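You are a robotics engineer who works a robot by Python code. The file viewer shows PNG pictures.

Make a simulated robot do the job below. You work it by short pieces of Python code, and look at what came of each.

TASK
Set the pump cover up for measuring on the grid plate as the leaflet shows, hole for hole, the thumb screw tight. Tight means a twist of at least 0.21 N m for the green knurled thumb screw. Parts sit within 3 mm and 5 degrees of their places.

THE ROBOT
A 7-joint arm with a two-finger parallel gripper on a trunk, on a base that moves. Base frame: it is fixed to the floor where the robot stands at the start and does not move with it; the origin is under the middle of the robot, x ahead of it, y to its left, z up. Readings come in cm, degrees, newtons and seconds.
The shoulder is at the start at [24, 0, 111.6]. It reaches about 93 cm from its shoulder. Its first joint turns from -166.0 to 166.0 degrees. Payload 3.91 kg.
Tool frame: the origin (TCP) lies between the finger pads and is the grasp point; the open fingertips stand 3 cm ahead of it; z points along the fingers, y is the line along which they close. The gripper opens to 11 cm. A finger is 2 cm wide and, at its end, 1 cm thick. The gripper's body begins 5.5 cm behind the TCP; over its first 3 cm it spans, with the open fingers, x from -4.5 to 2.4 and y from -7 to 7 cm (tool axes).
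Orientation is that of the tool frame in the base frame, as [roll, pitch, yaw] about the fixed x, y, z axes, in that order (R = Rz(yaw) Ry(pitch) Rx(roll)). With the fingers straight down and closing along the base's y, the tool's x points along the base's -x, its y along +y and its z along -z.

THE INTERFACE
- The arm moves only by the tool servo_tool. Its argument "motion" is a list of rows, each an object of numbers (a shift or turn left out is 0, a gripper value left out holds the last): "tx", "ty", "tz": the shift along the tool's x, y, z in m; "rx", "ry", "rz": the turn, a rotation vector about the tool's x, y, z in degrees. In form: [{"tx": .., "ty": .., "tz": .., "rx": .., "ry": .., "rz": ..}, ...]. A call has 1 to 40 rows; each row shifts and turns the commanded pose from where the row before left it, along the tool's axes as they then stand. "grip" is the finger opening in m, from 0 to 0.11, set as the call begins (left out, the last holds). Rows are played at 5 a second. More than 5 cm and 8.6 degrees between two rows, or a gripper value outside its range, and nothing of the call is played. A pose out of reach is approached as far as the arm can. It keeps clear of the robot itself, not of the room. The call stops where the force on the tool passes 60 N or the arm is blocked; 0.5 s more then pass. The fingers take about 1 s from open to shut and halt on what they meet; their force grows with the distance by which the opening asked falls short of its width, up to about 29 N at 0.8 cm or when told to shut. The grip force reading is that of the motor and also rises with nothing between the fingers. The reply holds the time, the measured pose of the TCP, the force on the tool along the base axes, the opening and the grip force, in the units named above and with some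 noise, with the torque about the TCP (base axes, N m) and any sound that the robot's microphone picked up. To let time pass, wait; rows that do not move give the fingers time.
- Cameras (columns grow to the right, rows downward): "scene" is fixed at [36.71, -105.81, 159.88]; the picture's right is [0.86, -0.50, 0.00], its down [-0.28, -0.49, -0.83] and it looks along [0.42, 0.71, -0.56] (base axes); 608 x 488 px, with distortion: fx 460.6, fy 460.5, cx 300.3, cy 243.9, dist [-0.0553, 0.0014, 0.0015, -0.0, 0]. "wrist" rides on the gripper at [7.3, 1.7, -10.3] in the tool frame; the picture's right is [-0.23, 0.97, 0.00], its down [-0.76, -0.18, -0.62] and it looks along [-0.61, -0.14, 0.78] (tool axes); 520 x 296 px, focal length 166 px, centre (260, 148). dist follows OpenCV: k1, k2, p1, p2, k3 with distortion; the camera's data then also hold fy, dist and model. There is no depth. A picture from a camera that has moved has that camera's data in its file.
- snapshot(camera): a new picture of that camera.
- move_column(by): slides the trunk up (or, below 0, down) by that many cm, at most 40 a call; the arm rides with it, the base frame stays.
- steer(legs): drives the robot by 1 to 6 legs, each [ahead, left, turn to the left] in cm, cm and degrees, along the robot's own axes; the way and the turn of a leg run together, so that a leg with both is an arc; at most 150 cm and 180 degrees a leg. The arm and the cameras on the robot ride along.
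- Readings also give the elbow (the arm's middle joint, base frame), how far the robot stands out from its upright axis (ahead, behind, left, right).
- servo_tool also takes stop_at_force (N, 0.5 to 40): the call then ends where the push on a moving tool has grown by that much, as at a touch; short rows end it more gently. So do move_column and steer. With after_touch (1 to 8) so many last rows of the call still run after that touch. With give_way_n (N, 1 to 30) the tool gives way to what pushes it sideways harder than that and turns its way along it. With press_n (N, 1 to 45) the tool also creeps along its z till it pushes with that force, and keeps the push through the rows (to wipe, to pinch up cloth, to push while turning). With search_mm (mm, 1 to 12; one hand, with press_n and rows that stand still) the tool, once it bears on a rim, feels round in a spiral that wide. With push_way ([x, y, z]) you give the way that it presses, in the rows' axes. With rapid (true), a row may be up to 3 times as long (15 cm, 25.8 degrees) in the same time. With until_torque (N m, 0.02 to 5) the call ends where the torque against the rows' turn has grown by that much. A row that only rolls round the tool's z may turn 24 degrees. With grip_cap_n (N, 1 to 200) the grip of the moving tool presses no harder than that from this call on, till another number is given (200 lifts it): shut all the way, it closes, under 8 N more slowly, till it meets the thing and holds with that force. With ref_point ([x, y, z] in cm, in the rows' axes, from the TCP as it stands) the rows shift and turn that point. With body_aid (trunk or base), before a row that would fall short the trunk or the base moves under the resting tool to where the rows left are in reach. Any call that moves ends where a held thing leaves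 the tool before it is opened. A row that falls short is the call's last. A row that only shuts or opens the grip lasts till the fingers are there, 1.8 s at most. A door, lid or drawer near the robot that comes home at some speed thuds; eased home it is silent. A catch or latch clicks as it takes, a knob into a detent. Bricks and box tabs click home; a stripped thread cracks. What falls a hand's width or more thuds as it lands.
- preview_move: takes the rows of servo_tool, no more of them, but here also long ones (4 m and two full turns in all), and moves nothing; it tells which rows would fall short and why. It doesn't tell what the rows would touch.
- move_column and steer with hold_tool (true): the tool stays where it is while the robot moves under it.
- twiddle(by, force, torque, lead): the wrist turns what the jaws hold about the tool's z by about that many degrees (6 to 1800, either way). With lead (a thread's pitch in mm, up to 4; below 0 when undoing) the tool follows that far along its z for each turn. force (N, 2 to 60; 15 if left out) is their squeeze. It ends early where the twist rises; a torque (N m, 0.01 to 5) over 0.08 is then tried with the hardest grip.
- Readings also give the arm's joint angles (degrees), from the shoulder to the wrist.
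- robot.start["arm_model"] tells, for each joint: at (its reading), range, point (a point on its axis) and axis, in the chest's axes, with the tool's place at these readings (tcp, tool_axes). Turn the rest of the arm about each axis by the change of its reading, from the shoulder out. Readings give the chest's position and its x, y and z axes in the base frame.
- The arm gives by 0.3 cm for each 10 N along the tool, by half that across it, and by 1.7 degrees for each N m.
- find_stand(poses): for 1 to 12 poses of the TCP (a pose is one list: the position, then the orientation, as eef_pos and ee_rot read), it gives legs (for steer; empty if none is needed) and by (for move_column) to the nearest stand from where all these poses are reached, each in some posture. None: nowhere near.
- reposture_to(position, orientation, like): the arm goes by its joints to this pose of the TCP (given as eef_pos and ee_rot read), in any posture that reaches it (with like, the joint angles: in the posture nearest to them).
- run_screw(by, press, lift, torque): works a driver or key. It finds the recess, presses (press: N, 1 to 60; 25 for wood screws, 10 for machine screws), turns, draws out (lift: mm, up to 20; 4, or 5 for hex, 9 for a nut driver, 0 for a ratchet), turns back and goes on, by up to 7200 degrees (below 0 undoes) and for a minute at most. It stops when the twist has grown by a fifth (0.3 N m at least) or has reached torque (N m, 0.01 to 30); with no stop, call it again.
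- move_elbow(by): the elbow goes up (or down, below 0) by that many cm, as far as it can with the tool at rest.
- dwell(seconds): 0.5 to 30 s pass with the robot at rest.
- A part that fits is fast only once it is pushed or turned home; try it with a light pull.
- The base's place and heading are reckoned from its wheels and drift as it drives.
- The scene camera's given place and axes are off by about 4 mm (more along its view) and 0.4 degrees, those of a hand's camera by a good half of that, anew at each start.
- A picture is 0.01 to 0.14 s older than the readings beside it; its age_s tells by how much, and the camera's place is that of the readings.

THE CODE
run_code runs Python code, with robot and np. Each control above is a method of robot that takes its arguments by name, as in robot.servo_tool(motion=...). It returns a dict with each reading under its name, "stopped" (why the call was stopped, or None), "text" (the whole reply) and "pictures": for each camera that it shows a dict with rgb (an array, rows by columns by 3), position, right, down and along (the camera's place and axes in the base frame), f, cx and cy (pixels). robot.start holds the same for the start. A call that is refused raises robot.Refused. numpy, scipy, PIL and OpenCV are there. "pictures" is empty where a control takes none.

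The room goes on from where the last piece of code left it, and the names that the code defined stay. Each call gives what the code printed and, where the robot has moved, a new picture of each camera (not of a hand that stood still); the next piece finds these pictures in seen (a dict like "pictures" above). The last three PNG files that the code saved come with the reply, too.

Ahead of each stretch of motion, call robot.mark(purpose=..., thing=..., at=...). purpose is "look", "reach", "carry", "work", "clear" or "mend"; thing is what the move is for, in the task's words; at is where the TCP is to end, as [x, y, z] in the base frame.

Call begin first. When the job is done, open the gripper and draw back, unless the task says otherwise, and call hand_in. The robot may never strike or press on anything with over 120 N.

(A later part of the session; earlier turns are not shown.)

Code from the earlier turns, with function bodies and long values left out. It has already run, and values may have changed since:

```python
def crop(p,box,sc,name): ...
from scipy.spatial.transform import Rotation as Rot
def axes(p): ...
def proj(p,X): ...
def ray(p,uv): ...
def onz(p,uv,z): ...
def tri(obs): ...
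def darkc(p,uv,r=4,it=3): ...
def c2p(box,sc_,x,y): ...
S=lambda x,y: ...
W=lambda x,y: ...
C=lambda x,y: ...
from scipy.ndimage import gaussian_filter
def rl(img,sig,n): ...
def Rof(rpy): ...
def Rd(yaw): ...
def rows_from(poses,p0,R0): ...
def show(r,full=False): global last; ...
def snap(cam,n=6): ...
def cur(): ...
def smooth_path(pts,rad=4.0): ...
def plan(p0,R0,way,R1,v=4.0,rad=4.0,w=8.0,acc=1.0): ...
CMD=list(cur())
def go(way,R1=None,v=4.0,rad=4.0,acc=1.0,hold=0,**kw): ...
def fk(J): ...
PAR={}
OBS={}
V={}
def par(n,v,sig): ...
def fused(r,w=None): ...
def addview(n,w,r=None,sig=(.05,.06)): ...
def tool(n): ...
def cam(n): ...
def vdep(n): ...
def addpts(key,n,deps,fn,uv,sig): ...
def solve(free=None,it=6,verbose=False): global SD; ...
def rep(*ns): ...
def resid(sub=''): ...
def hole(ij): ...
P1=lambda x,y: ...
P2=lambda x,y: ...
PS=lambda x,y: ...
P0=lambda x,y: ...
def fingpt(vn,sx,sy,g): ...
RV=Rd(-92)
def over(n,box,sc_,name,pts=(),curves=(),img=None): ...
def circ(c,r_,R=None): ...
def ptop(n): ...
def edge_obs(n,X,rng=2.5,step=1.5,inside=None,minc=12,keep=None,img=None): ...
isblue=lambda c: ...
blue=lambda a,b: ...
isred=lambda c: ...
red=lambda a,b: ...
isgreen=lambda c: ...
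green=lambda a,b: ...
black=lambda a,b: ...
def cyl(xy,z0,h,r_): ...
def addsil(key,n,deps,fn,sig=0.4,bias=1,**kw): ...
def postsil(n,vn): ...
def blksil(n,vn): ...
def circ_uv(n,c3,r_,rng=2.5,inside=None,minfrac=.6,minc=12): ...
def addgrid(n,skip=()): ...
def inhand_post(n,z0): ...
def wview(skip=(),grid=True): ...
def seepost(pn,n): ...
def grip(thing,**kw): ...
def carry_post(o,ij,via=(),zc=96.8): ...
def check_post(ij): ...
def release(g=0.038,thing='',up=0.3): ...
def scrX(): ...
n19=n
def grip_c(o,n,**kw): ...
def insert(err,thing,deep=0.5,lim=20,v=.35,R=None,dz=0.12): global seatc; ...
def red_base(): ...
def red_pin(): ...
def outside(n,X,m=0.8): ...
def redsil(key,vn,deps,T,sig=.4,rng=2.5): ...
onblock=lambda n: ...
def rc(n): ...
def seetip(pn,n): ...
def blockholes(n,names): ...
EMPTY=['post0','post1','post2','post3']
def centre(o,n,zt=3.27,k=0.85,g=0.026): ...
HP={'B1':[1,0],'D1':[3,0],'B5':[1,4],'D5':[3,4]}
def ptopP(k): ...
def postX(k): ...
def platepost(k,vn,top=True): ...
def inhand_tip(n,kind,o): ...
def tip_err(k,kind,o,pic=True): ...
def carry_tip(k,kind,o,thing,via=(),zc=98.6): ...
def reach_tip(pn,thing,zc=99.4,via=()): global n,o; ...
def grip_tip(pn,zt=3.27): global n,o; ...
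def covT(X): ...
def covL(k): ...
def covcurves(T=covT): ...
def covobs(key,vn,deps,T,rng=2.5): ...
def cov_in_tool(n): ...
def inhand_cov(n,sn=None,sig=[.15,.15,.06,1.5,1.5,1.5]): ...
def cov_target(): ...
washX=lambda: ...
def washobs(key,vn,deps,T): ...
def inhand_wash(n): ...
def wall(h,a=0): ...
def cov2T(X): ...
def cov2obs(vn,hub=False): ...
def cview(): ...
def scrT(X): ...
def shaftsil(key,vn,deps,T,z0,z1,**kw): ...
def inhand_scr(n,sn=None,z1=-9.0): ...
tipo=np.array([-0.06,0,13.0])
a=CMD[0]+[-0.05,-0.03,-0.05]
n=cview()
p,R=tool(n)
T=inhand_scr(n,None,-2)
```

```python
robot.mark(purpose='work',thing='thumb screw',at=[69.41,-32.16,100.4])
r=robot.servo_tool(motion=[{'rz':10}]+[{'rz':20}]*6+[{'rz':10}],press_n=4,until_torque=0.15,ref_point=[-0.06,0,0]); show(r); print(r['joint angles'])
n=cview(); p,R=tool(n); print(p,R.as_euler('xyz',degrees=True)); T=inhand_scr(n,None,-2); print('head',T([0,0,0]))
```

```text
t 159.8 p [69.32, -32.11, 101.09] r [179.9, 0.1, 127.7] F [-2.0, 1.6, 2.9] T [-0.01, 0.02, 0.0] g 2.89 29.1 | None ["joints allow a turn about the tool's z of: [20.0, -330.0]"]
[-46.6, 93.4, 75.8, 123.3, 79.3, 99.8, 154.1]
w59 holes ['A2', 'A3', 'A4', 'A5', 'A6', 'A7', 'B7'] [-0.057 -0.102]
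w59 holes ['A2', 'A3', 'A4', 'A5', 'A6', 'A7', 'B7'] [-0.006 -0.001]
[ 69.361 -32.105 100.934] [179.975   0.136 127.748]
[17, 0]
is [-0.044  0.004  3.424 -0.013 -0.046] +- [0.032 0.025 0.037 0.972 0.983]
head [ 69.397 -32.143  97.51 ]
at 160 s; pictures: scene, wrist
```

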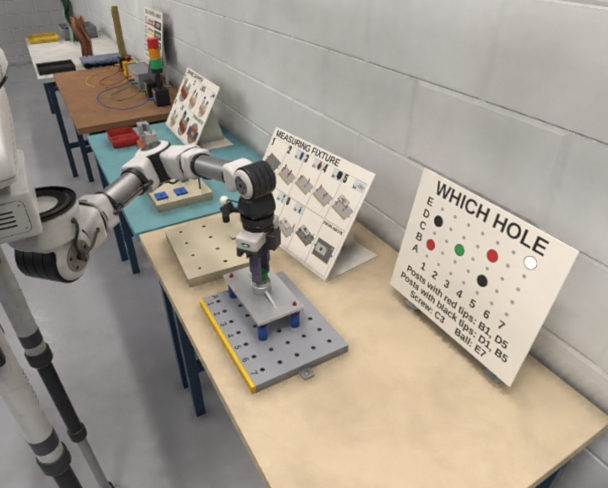

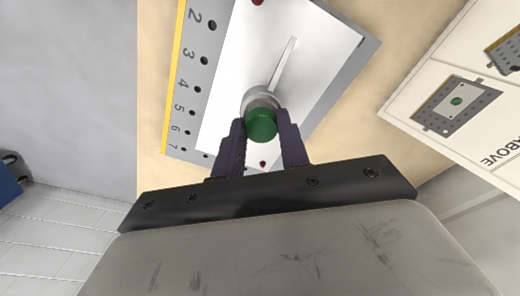

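```python
r=robot.twiddle(by=540,force=15,lead=1.25,torque=0.28); show(r); print(r['joint angles'])
def headfit(n,sn=None,z=97.3):
    par('hd',[69.41,-32.16,z],[.04,.04,.5])
    X=lambda:cyl(PAR['hd'][:2],PAR['hd'][2],PAR['scrd'][1],PAR['scrd'][0])
    for rng in (4,2.5):
        k=[addsil('hd',vn,['hd'],X,inside=lambda a,b:green(a,b) and b.mean()>90,sig=.5,step=1.5,rng=rng) for vn in (n,sn) if vn]; solve(['hd'])
    for key in [x for x in OBS if x.startswith('hd')]: OBS.pop(key)
    p,R=tool(n); print(k,'head',PAR['hd'],SD['hd'],'in tool',R.inv().apply(PAR['hd']-p),'tool',p,R.as_euler('xyz',degrees=True))
n=cview(); addview('S16',snap('scene')); headfit(n,'S16'); headfit('w59',z=97.5); headfit('w58',z=97.5)
```

```text
t 182.9 p [69.55, -32.11, 100.8] r [-180.0, 0.2, 127.7] F [-0.4, -0.4, 0.1] T [-0.05, 0.01, -0.04] g 4.53 0.0 | None ['mean force: [-0.14, 0.13, 0.06]', 'fingers rolled: 540.0', 'strokes: 4']
[-46.7, 93.8, 76.4, 123.3, 79.3, 98.9, 154.1]
w60 holes ['A2', 'A3', 'A4', 'A5', 'A6', 'A7', 'D7'] [ 0.146 -0.04 ]
w60 holes ['A2', 'A3', 'A4', 'A5', 'A6', 'A7', 'D7'] [-0.003 -0.002]
[45, 7] head [ 69.411 -32.163  97.274] [0.012 0.021 0.034] in tool [0.059 0.007 3.43 ] tool [ 69.434 -32.199 100.704] [-179.946    0.254  127.758]
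[32] head [ 69.412 -32.179  97.458] [0.018 0.028 0.046] in tool [-0.081 -0.006  3.476] tool [ 69.361 -32.105 100.934] [179.975   0.136 127.748]
[45] head [ 69.409 -32.145  97.572] [0.014 0.025 0.043] in tool [-0.072 -0.003  3.447] tool [ 69.403 -32.226 101.018] [179.996   0.171 -92.159]
at 183 s; pictures: scene, wrist
```

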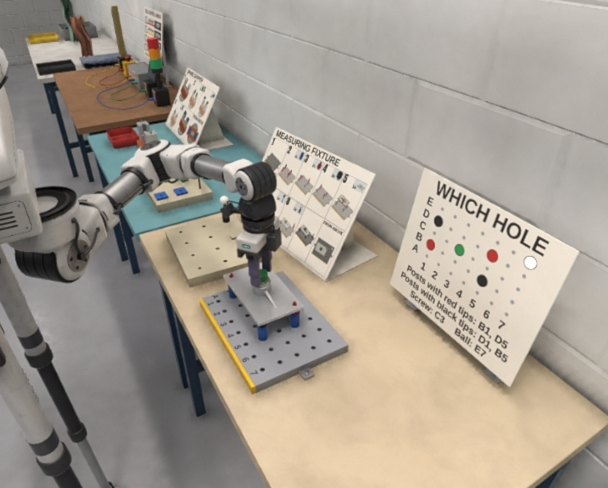

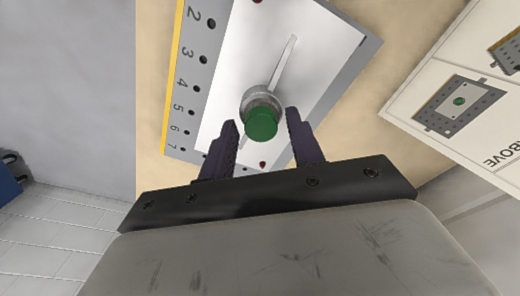

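```python
r=robot.twiddle(by=1080,force=15,lead=1.3,torque=0.28); show(r); print(r['joint angles'])
n=cview(); addview('S17',snap('scene')); headfit(n,'S17',97.0)
over(n,(200,60,320,170),8,'a.png'); over('S17',(215,255,315,345),10,'b.png')
```

```text
t 231.0 p [69.41, -32.14, 100.45] r [-179.9, 0.8, -53.2] F [0.0, -0.2, 0.3] T [0.01, -0.05, 0.0] g 4.57 0.1 | the twist at the wrist rose to the torque asked for ['mean force: [0.46, 0.17, -0.06]', 'fingers rolled: 773.0', 'strokes: 8', 'stopped: the twist at the wrist rose to the torque asked for']
[-49.0, 111.8, 86.3, 123.0, 69.5, 82.0, -20.2]
w61 holes ['A6', 'E1', 'E2', 'E3', 'E4'] [-0.223  0.038]
w61 holes ['A6', 'E1', 'E2', 'E3', 'E4'] [-0.013 -0.   ]
[59, 9] head [ 69.398 -32.168  96.983] [0.012 0.021 0.036] in tool [0.066 0.004 3.384] tool [ 69.379 -32.151 100.367] [-179.849    0.694  -53.225]
at 231 s; pictures: scene, wrist, a.png, b.png
```

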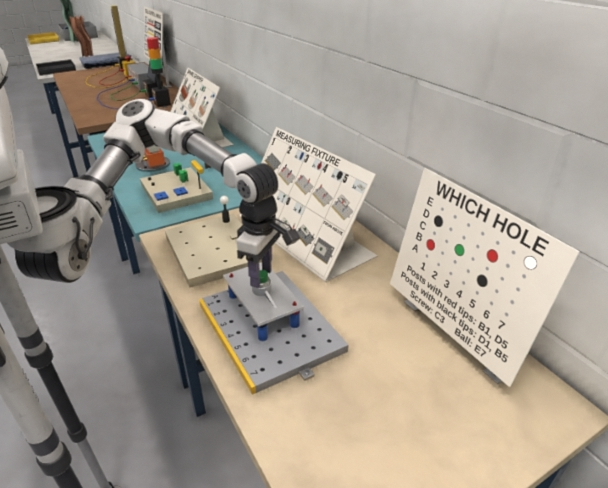

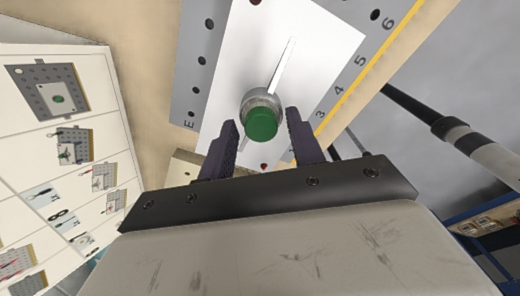

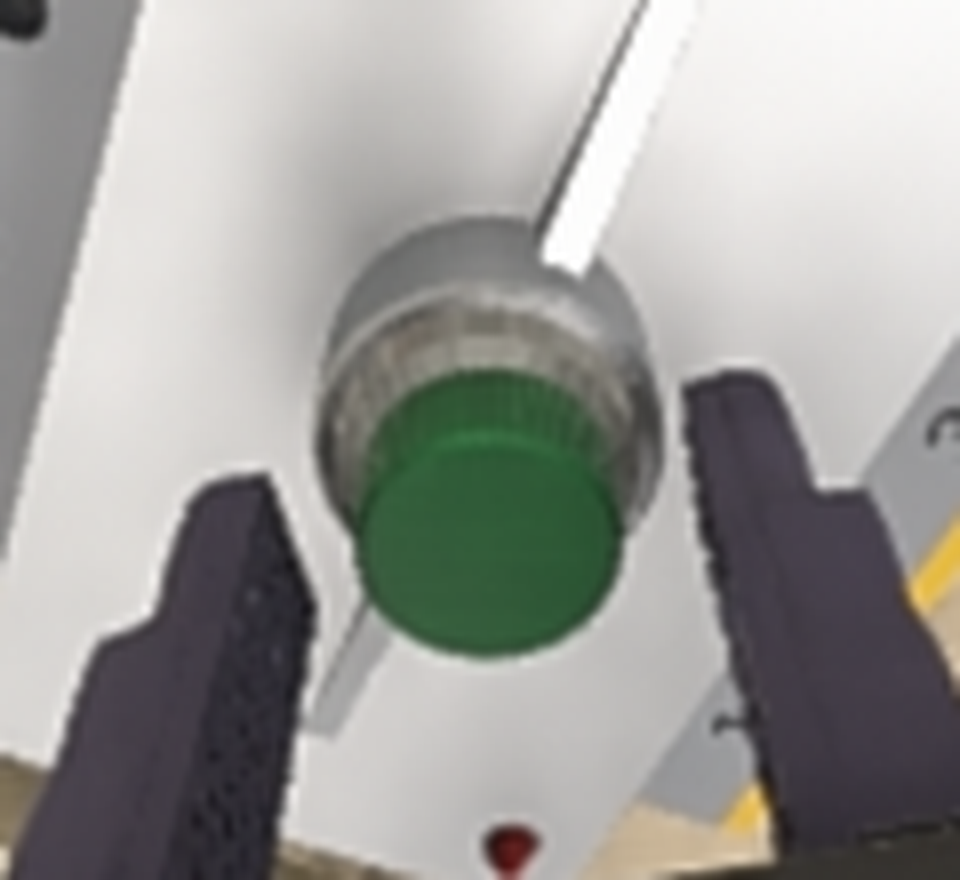

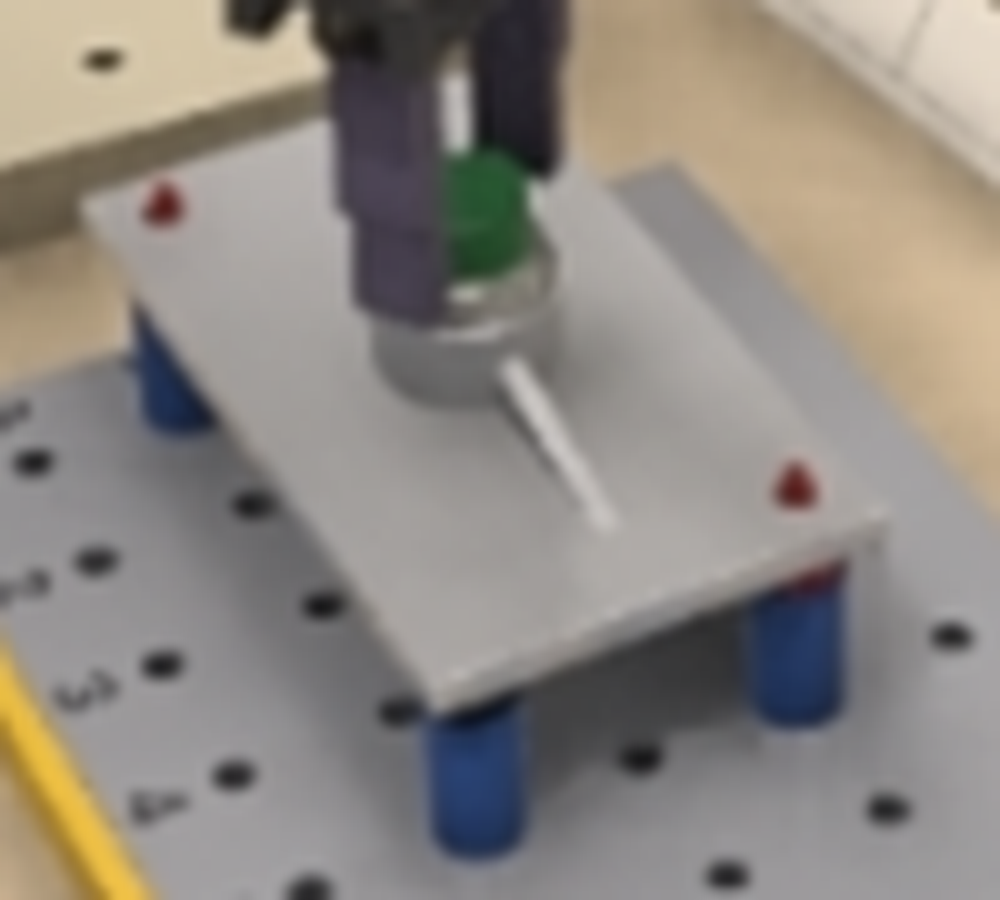

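```python
robot.mark(purpose='work',thing='thumb screw',at=[69.4,-32.16,100.4])
r=grip('')
r=robot.servo_tool(motion=[{'rz':0.5}]*5+[{}]*2,until_torque=0.36); show(r); print(r['joint angles'])
n=cview(); headfit(n,None,97.0)
```

```text
t 231.8 p [69.41, -32.14, 100.45] r [-179.9, 0.8, -53.2] F [0.6, -0.2, -0.5] T [0.04, 0.01, -0.01] g 2.85 29.0 | None ['mean force: [0.2, 0.05, 0.19]', "joints allow a turn about the tool's z of: [190.0, -150.0]"]
t 234.5 p [69.4, -32.14, 100.45] r [-179.9, 0.8, -55.5] F [1.2, 0.3, 2.9] T [-0.13, 0.19, 0.16] g 2.85 29.1 | None ['mean force: [0.2, -0.03, 2.13]', "joints allow a turn about the tool's z of: [190.0, -160.0]"]
[-48.6, 107.9, 84.4, 123.1, 71.8, 85.6, -19.2]
w62 holes ['A6', 'E1', 'E2', 'E3', 'E4'] [-0.098  0.128]
w62 holes ['A6', 'E1', 'E2', 'E3', 'E4'] [-0.008 -0.003]
[43] head [ 69.385 -32.144  96.919] [0.016 0.024 0.043] in tool [ 0.037 -0.007  3.445] tool [ 69.375 -32.16  100.364] [-179.842    0.731  -55.54 ]
at 235 s; pictures: scene, wrist
```

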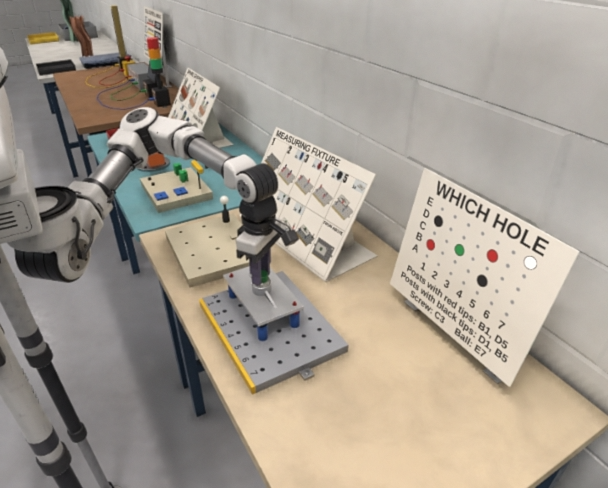

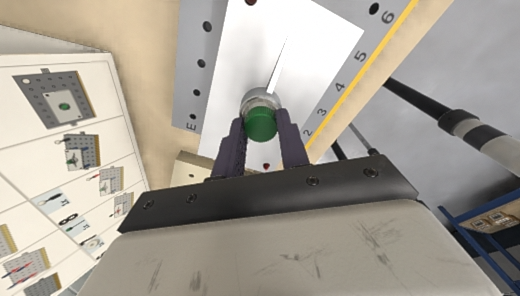

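```python
r=robot.servo_tool(motion=[{'rz':0.75}]*4+[{}]*1,until_torque=0.22); show(r); print(r['joint angles'])
n=cview(); crop(V['w62'],(235,95,290,150),16,'a.png'); crop(V[n],(235,95,290,150),16,'b.png')
```

```text
t 236.8 p [69.41, -32.13, 100.45] r [-180.0, 0.6, -58.3] F [0.0, 0.9, 0.9] T [-0.06, 0.05, 0.21] g 2.85 28.9 | None ["joints allow a turn about the tool's z of: [190.0, -160.0]"]
[-48.6, 107.6, 84.2, 123.1, 72.0, 85.8, -16.5]
w63 holes ['E1', 'E2', 'E3', 'E4'] [-0.077 -0.429]
w63 holes ['E1', 'E2', 'E3', 'E4'] [-0.018 -0.008]
at 237 s; pictures: scene, wrist, a.png, b.png
```

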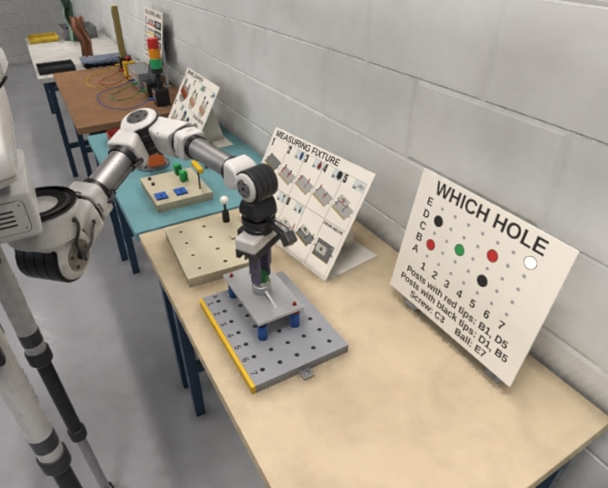

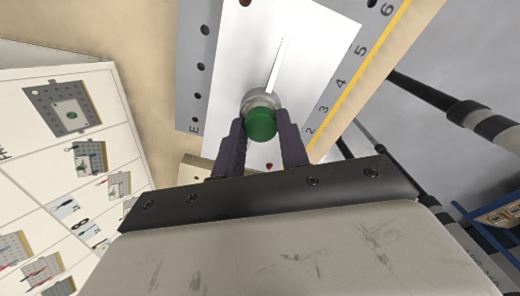

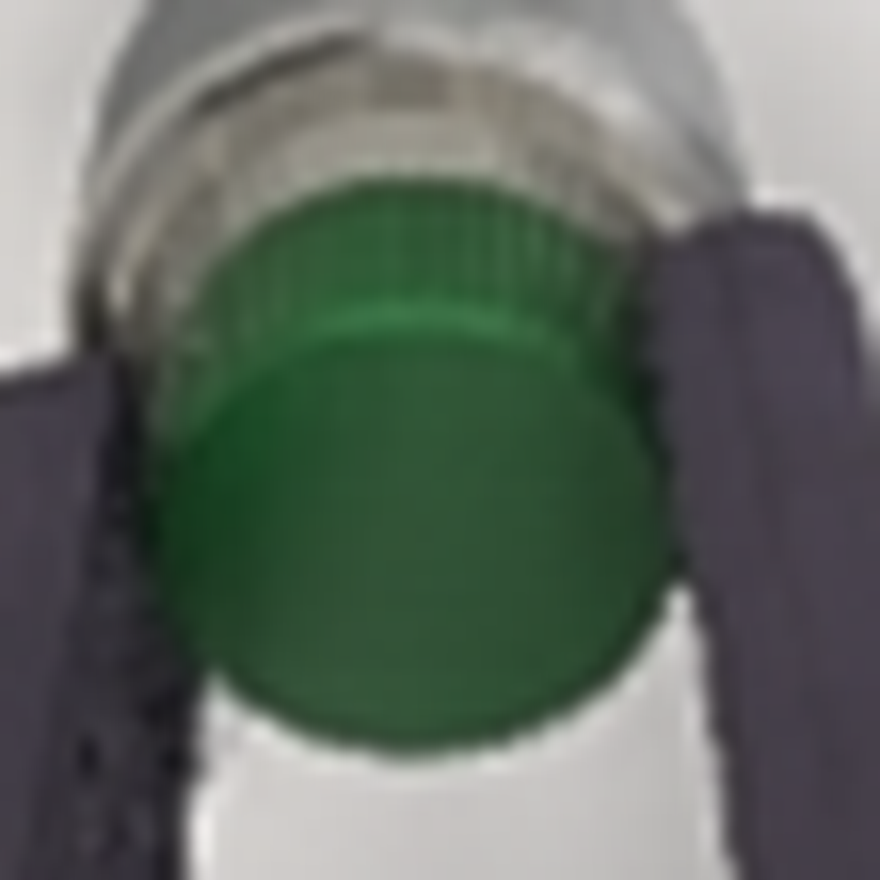

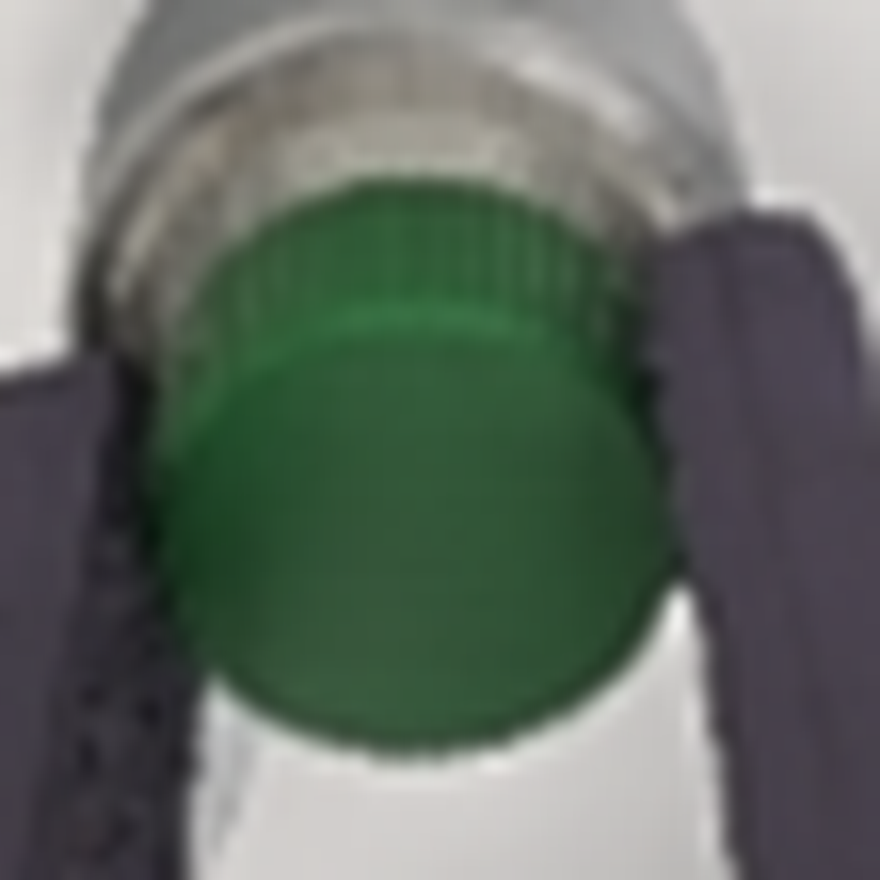

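```python
r=robot.servo_tool(motion=[{'rz':1.5}]*4,until_torque=0.18); show(r); print(r['joint angles'])
n=cview()
def strip(vn):
    a=V[vn]['rgb'][108:113,248:274,1].mean(0); return a-gaussian_filter(a,1.5)
for vn in('w61','w62','w63',n): print(vn,np.round(strip(vn),1))
```

```text
t 238.7 p [69.42, -32.14, 100.45] r [179.9, 0.8, -64.3] F [-2.5, 1.5, -0.3] T [0.01, -0.02, 0.34] g 2.86 29.3 | None ["joints allow a turn about the tool's z of: [180.0, -160.0]"]
[-48.5, 106.9, 83.9, 123.0, 72.3, 86.6, -10.8]
w64 holes ['E1', 'E2', 'E3', 'E4'] [-0.126  0.07 ]
w64 holes ['E1', 'E2', 'E3', 'E4'] [-0.019  0.001]
w61 [ 2.1  5.5  0.1 -5.1 -1.  -1.9 -1.6  0.4  0.4  1.7  0.  -0.9 -0.4 -1.6  0.9 -1.2  3.8 -1.2 -0.3 -0.4  0.3 -2.  -0.4 -1.7  2.5  1.8]
w62 [ 0.7  4.9  2.2 -4.4 -1.7 -2.3 -0.9  0.7 -0.5  0.3  0.3  2.9 -1.1 -1.6  0.6 -1.7  2.  -2.6  4.4 -2.5  3.5 -4.4  3.6  0.2 -1.2 -1.3]
w63 [-0.6  2.9  4.4 -3.8  0.  -2.9 -0.5  0.  -0.9 -0.1  0.2  2.8 -0.8 -1.6  1.  -1.   1.8 -2.9  3.8 -2.6  4.2 -5.2  3.8  0.6  0.2 -2.8]
w64 [ 2.4  2.   4.8 -2.1 -4.8 -2.7 -0.8 -0.1  1.1 -0.2 -0.1 -0.4 -0.8  1.3 -1.1  4.1 -0.9 -2.4  2.1 -2.1  2.5 -3.1  1.5  1.7  2.  -3.8]
at 239 s; pictures: scene, wrist
```

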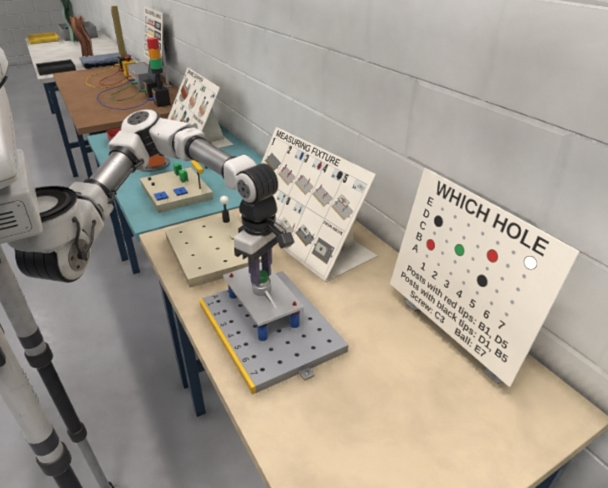

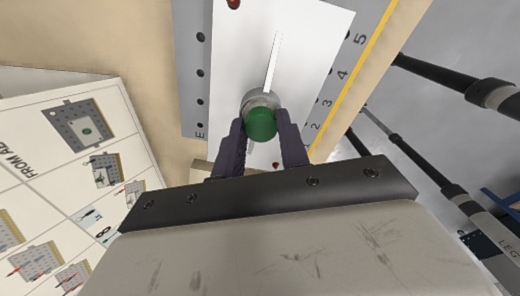

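```python
show(robot.dwell(seconds=0.5))
na=cview()
robot.mark(purpose='clear',thing='thumb screw',at=[69.4,-32.16,100.4])
show(robot.servo_tool(motion=[{}],grip=0.046))
n=cview()
for vn in('w64',na,n): print(vn,np.round(strip(vn),1),tool(vn)[0],tool(vn)[1].as_euler('xyz',degrees=True))
# ball stand
par('ball',[77.14,8.42],.5); par('balld',[1.0,3.2,7.3,1.25],.5)
def ballbase(): d=PAR['balld']; return cyl([0,0],0,d[1],d[0])
_u=np.random.default_rng(0).normal(size=(1500,3)); _u/=np.linalg.norm(_u,axis=1)[:,None]
def ballsph(): d=PAR['balld']; return _u*d[3]+[0,0,d[2]]
def ballobs(key,vn,deps,T):
    c=cam(vn); ax=np.diff(proj(c,T(np.array([[0,0,0],[0,0,3.]]))),axis=0)[0]; ax/=np.linalg.norm(ax)
    return (addsil(key+'b',vn,deps+['balld'],lambda:T(ballbase()),inside=black,keep=lambda q,nn:nn@ax<.3,sig=.6 if vn[0]=='S' else .4,step=1.2),
      addsil(key+'s',vn,deps+['balld'],lambda:T(ballsph()),bias=0,inside=lambda a,b:a.mean()>110,sig=.9,step=2,minc=10))
for _ in range(3): k=[ballobs('ball',vn,['ball','blockz'],onblock('ball')) for vn in('S0','w1',n19,'w35','w36')]; solve(['ball','balld'])
print(k); rep('ball','balld')
over('w35',(60,100,240,220),7,'a.png',[onblock('ball')(np.array([0,0,PAR['balld'][2]]))],list(onblock('ball')(ballbase()).reshape(2,72,3)))
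```

```text
t 239.2 p [69.42, -32.15, 100.45] r [179.9, 0.8, -64.4] F [-3.0, 1.1, 0.4] T [0.07, 0.07, 0.29] g 2.85 29.1 | None ['mean force: [-2.92, 1.39, -0.11]']
w65 holes ['E1', 'E2', 'E3', 'E4'] [-0.282 -0.189]
w65 holes ['E1', 'E2', 'E3', 'E4'] [-0.017 -0.008]
t 239.9 p [69.33, -32.11, 100.54] r [180.0, 0.7, -64.9] F [-0.3, -0.7, 0.2] T [0.01, 0.0, -0.01] g 4.56 0.1 | None ['mean force: [-1.01, 0.33, -1.42]', "joints allow a turn about the tool's z of: [180.0, -160.0]"]
w66 holes ['E1', 'E2', 'E3', 'E4'] [ 0.019 -0.101]
w66 holes ['E1', 'E2', 'E3', 'E4'] [-0.014 -0.01 ]
w64 [ 2.4  2.   4.8 -2.1 -4.8 -2.7 -0.8 -0.1  1.1 -0.2 -0.1 -0.4 -0.8  1.3 -1.1  4.1 -0.9 -2.4  2.1 -2.1  2.5 -3.1  1.5  1.7  2.  -3.8] [ 69.392 -32.166 100.399] [179.988   0.792 -64.213]
w65 [ 5.3  2.   0.2 -0.3 -4.3 -3.1 -1.6  0.1  1.8 -0.5 -0.  -0.2 -1.1  1.4 -1.1  4.1 -0.9 -1.8  1.6 -1.2  1.7 -2.   1.1  1.8  0.7 -3.6] [ 69.387 -32.178 100.392] [-179.991    0.791  -64.426]
w66 [ 3.1  2.2  6.6 -5.3 -5.2 -2.9  0.3 -0.2  1.  -0.4  0.2  0.7 -1.4  0.9 -1.2  4.2 -0.5 -2.5  1.1 -2.3  2.5 -3.8 -1.2  0.1 -2.5  6.8] [ 69.397 -32.179 100.519] [-179.97     0.748  -64.923]
[(22, 14), (26, 19), (60, 43), (74, 63), (75, 67)]
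ball [77.17   8.442] +- [0.007 0.004]
balld [1.097 2.926 7.209 1.246] +- [0.003 0.06  0.007 0.004]
at 240 s; pictures: scene, wrist, a.png
```

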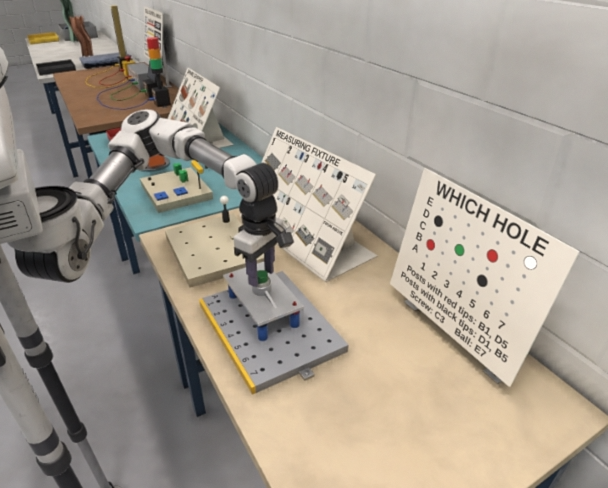

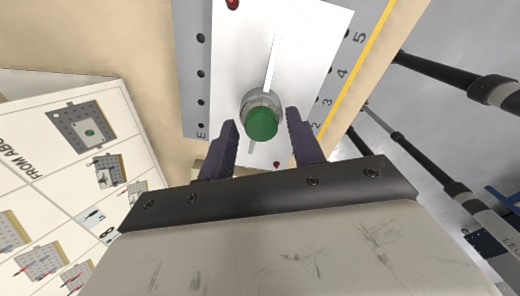

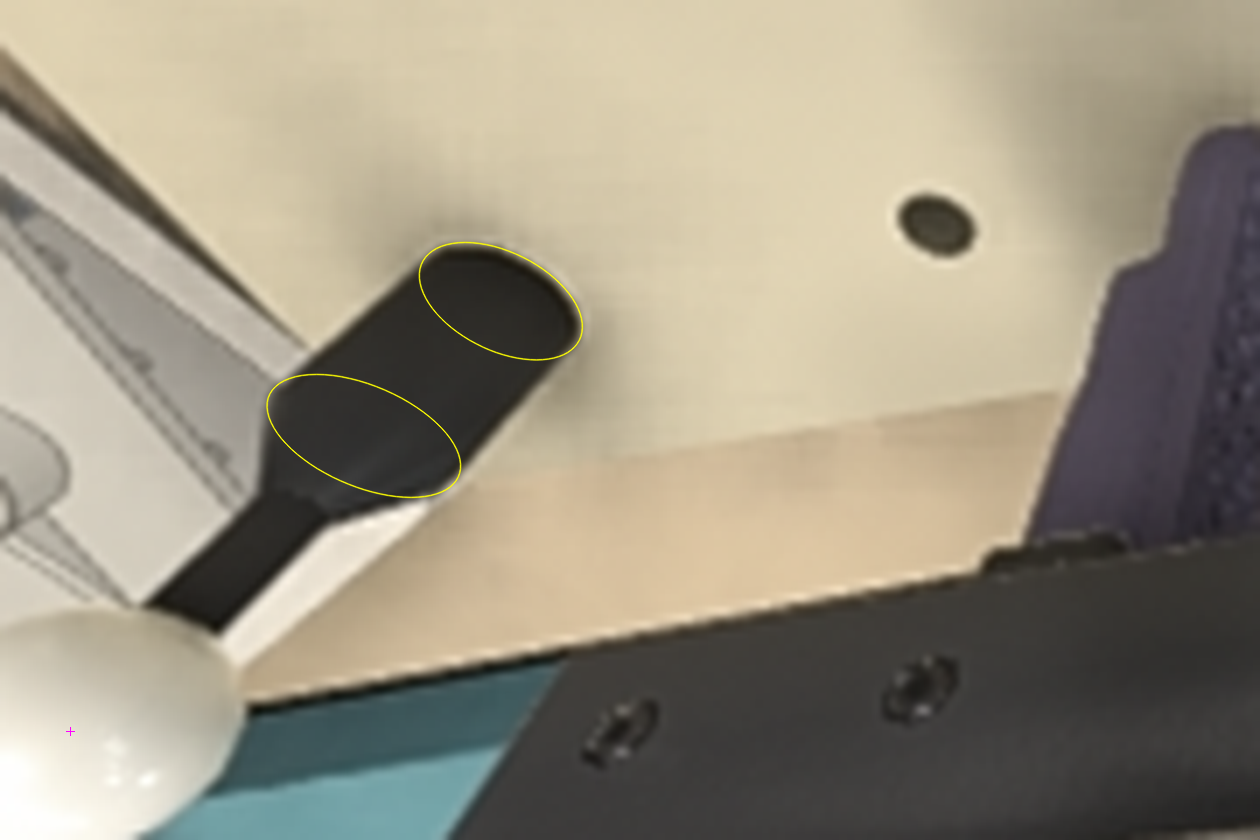

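```python
RB=RV*Rot.from_euler('y',-30,degrees=True); print('tool z',RB.apply([0,0,1]),'tool x',RB.apply([1,0,0]))
gp=np.r_[PAR['ball'],PAR['blockz'][0]+2.05]; tgt=gp-RB.apply([0,0,2.15]); pre=tgt-RB.apply([0,0,6])
print(tgt,'ball in tool',RB.inv().apply(gp+[0,0,5.15]-tgt))
E7=hole([4,6])[0]; stE=tgt+E7-np.r_[PAR['ball'],PAR['blockz']]
CMD[:]=tool(n)
pv=robot.preview_move(motion=rows_from([(CMD[0]+[0,0,3.3],CMD[1]),(pre,RB),(tgt,RB),(tgt+[0,0,4],RB),(np.array([78.5,-22,102.5]),RB),(np.r_[stE[:2],102.5],RB),(stE,RB)],*CMD)); print(pv['text'])
if 'every row is in reach' in pv['text'] and RB.apply([0,0,1])[1]>0:
    robot.mark(purpose='reach',thing='ball',at=list(tgt))
    r=go([CMD[0]+[0,0,3.4],pre,tgt],RB,rad=[1.5,3],acc=.7,hold=3)
    n=wview(grid=False); blockholes(n,EMPTY)
    for _ in range(2): k=ballobs('ball',n,['ball','blockz'],onblock('ball')); solve(['d'+n])
    p,R=tool(n); print(k,p-tgt,(R*RB.inv()).as_rotvec(degrees=True),R.inv().apply(gp-p)); rep('d'+n)
    over(n,(180,60,340,200),6,'a.png',[],list(onblock('ball')(ballbase()).reshape(2,72,3)))
```

```text
tool z [ 0.017  0.5   -0.866] tool x [-0.03  -0.865 -0.5  ]
[77.133  7.368 92.529] ball in tool [-2.575 -0.    -2.31 ]
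every row is in reach
t 244.2 p [76.82, 7.29, 92.32] r [179.9, 29.9, -91.8] F [0.2, 1.1, 0.1] T [0.02, 0.02, -0.01] g 4.56 0.0 | None ['mean force: [0.04, -0.08, 0.09]', "joints allow a turn about the tool's z of: [110.0, -240.0]"]
   rows 21 meas-cmd [-0.313 -0.078 -0.209] [-0.097  0.09   0.25 ] J [-74.2, 104.3, 103.4, 106.4, 105.9, 88.6, 58.3]
hole post2 [[-0.261  1.89 ]]
hole post3 [[-0.348  0.732]]
hole blk1 [[-0.825  0.869]]
(42, 0) [-0.351 -0.101 -0.263] [-0.017  0.111  0.318] [-0.229 -0.357  1.978]
dw67 [-0.013 -0.069 -0.023  0.015  0.01   0.049] +- [0.006 0.011 0.016 0.057 0.055 0.049]
at 244 s; pictures: scene, wrist, a.png
```

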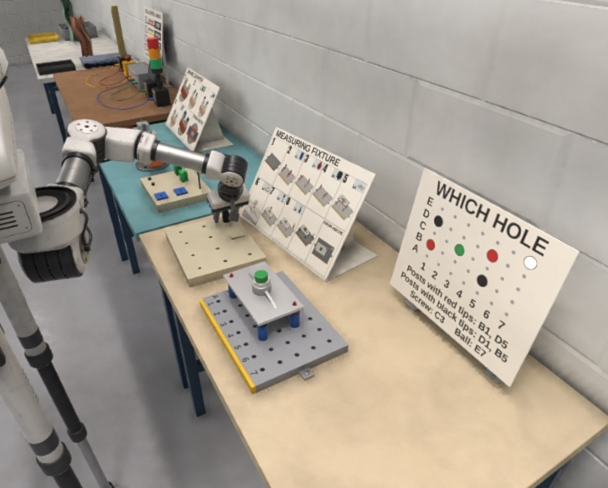

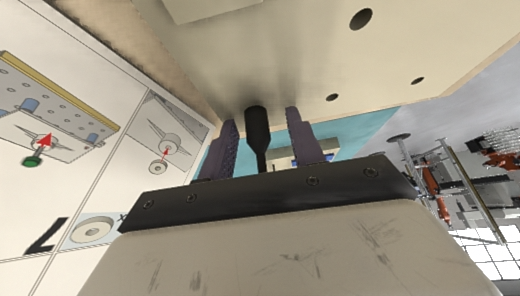

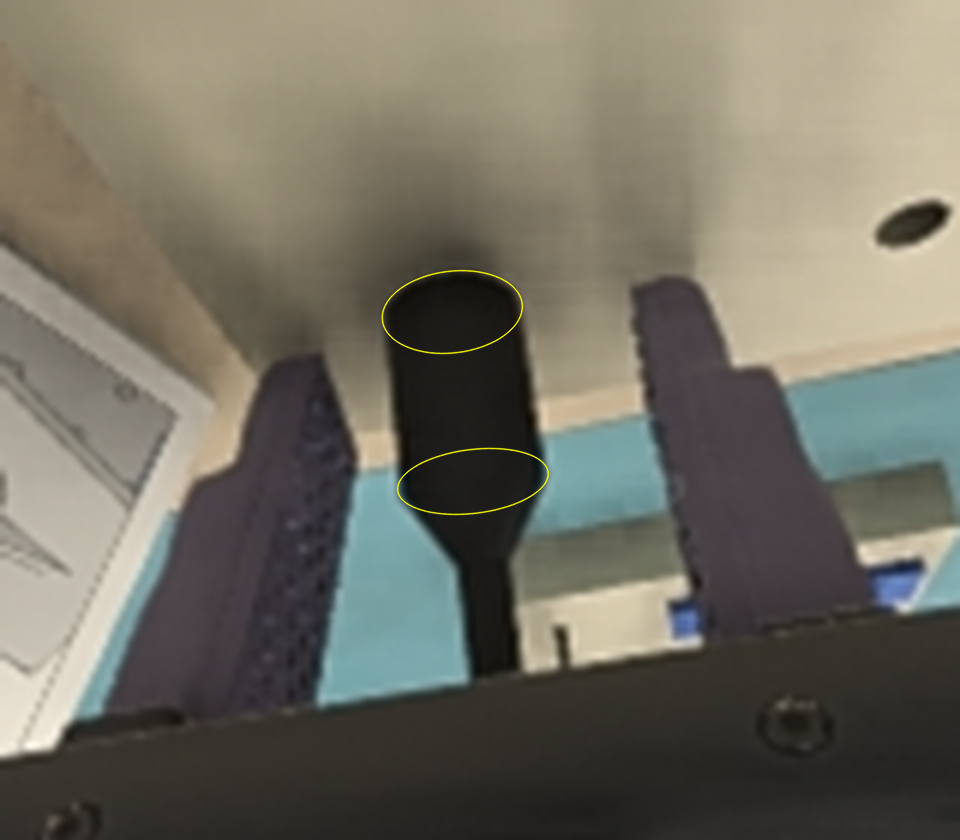

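```python
def bview():
    n=wview(grid=False); blockholes(n,EMPTY)
    for _ in range(2): k=ballobs('ball',n,['ball','blockz'],onblock('ball')); solve(['d'+n])
    p,R=tool(n); print(k,p-tgt,(R*RB.inv()).as_rotvec(degrees=True),R.inv().apply(gp-p)); return n
go([CMD[0]+[0.32,0.07,0.2]],grip=0.032,hold=1)
n=bview(); p,R=tool(n); e=R.inv().apply(gp-p)
if abs(e[1])<.15:
    go([CMD[0]+R.apply([0,e[1]*.5,1e-4])],grip=0.0)
    n=wview(grid=False); blockholes(n,EMPTY); solve(['d'+n]); nB=n; p,R=tool(n); print(p-tgt,(R*RB.inv()).as_rotvec(degrees=True),R.inv().apply(gp-p))
    over(n,(180,60,340,200),6,'a.png',[],list(onblock('ball')(ballbase()).reshape(2,72,3)))
```

```text
t 245.1 p [77.13, 7.37, 92.56] r [179.9, 29.9, -91.8] F [0.0, -0.2, -0.2] T [-0.03, -0.03, -0.03] g 3.15 0.1 | None ["joints allow a turn about the tool's z of: [110.0, -240.0]"]
   rows 2 meas-cmd [-0.323 -0.068 -0.169] [-0.097  0.09   0.25 ] J [-73.6, 104.4, 103.3, 105.5, 105.6, 88.7, 58.7]
hole post2 [[0.382 1.712]]
hole post3 [[0.181 0.738]]
hole blk1 [[0.204 0.658]]
(38, 0) [ 0.087 -0.068 -0.045] [-0.04   0.077  0.242] [-0.081  0.083  2.144]
t 245.9 p [77.12, 7.37, 92.56] r [179.9, 29.9, -91.8] F [0.3, 0.2, 0.3] T [-0.01, 0.0, -0.02] g 2.08 29.1 | None ["joints allow a turn about the tool's z of: [110.0, -240.0]"]
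   rows 1 meas-cmd [-0.292 -0.069 -0.169] [-0.097  0.09   0.25 ] J [-73.6, 104.4, 103.3, 105.5, 105.6, 88.7, 58.7]
hole post3 [[0.145 0.744]]
hole blk1 [[0.087 0.735]]
[ 0.067 -0.046 -0.037] [-0.061  0.063  0.259] [-0.058  0.062  2.14 ]
at 246 s; pictures: scene, wrist, a.png
```

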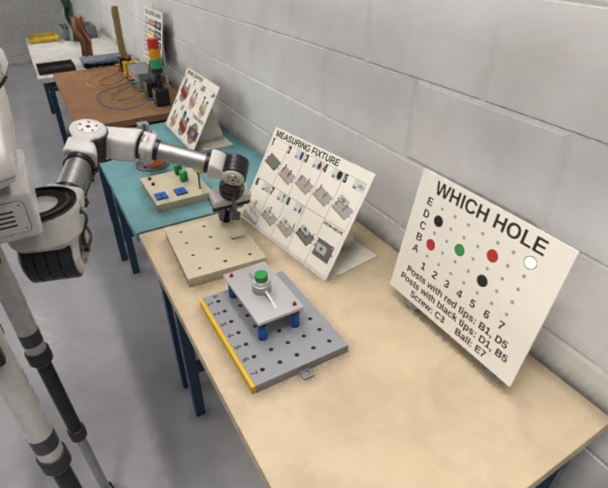

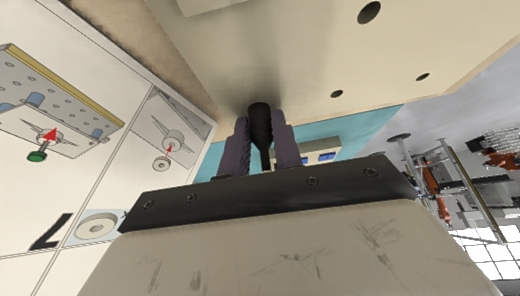

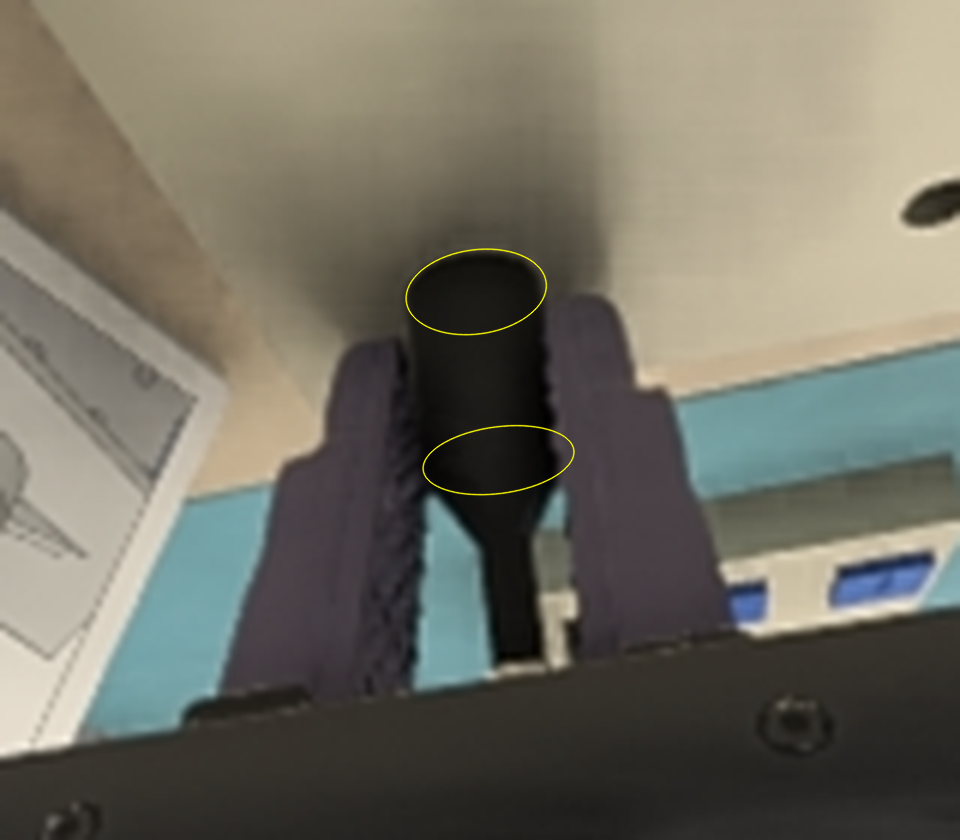

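```python
p,R=tool(nB); b0=R.inv().apply(np.r_[PAR['ball'],PAR['blockz']]-p); b0[1]=0; QB=R.inv(); print(b0)
stE=E7-RB.apply(b0)
CMD[0]=p.copy(); CMD[1]=Rot.from_rotvec([-.03,.03,.2],degrees=True)*RB
robot.mark(purpose='carry',thing='ball',at=list(stE))
r=go([CMD[0]+[0,0,5],[77.5,-18,100],np.r_[stE[:2],100],stE+[0,0,2.1]],RB,rad=[2.8,6,3.5],acc=.6,hold=3)
def inhand_ball(n):
    par('ib',[*b0,0],[.06,.06,.06,1.0])
    def T(X):
        p,R=tool(n); a=PAR['ib']; return p+R.apply(a[:3]+(Rot.from_euler('y',a[3],degrees=True)*QB).apply(X))
    for _ in range(2):
        k=ballobs('ib',n,['ib'],T); OBS.pop('ibs@'+n,None); solve(['ib'])
    for key in [x for x in OBS if x.startswith('ib')]: OBS.pop(key)
    print(k); rep('ib'); return T
n=wview([tuple(v) for v in HP.values()]); rep('d'+n); T=inhand_ball(n); err=E7-T(np.zeros(3)); p,R=tool(n); print('err',err,E7-p-R.apply(b0),(R*RB.inv()).as_rotvec(degrees=True))
over(n,(180,40,340,190),6,'a.png',[E7,T(np.array([0,0,-1.25]))],list(T(ballbase()).reshape(2,72,3)))
addview('S18',snap('scene')); over('S18',(270,280,370,370),10,'b.png',[E7,T(np.array([0,0,-1.25]))])
```

```text
[0.965 0.    3.916]
t 251.4 p [77.35, -49.13, 94.05] r [179.8, 30.1, -92.2] F [0.1, 0.2, -0.7] T [-0.01, -0.02, -0.02] g 2.09 29.0 | None ['mean force: [0.19, 0.22, -0.92]', "joints allow a turn about the tool's z of: [150.0, -190.0]"]
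   rows 27 meas-cmd [0.088 0.191 0.057] [ 0.106  0.169 -0.1  ] J [0.7, 104.9, 107.8, 81.9, 79.2, 104.5, 14.0]
w70 holes ['A5', 'A6', 'A7', 'B6', 'B7', 'C6', 'C7', 'D6', 'D7'] [-0.166  0.519]
w70 holes ['A5', 'A6', 'A7', 'B6', 'B7', 'C6', 'C7', 'D6', 'D7'] [-0.024 -0.001]
dw70 [-0.025 -0.026 -0.038  0.026 -0.019 -0.004] +- [0.009 0.016 0.014 0.053 0.045 0.041]
(15, 0)
ib [0.961 0.009 3.915 0.057] +- [0.03  0.012 0.055 0.903]
err [-0.079 -0.217 -2.054] [-0.088 -0.215 -2.052] [ 0.138  0.139 -0.148]
at 251 s; pictures: scene, wrist, a.png, b.png
```

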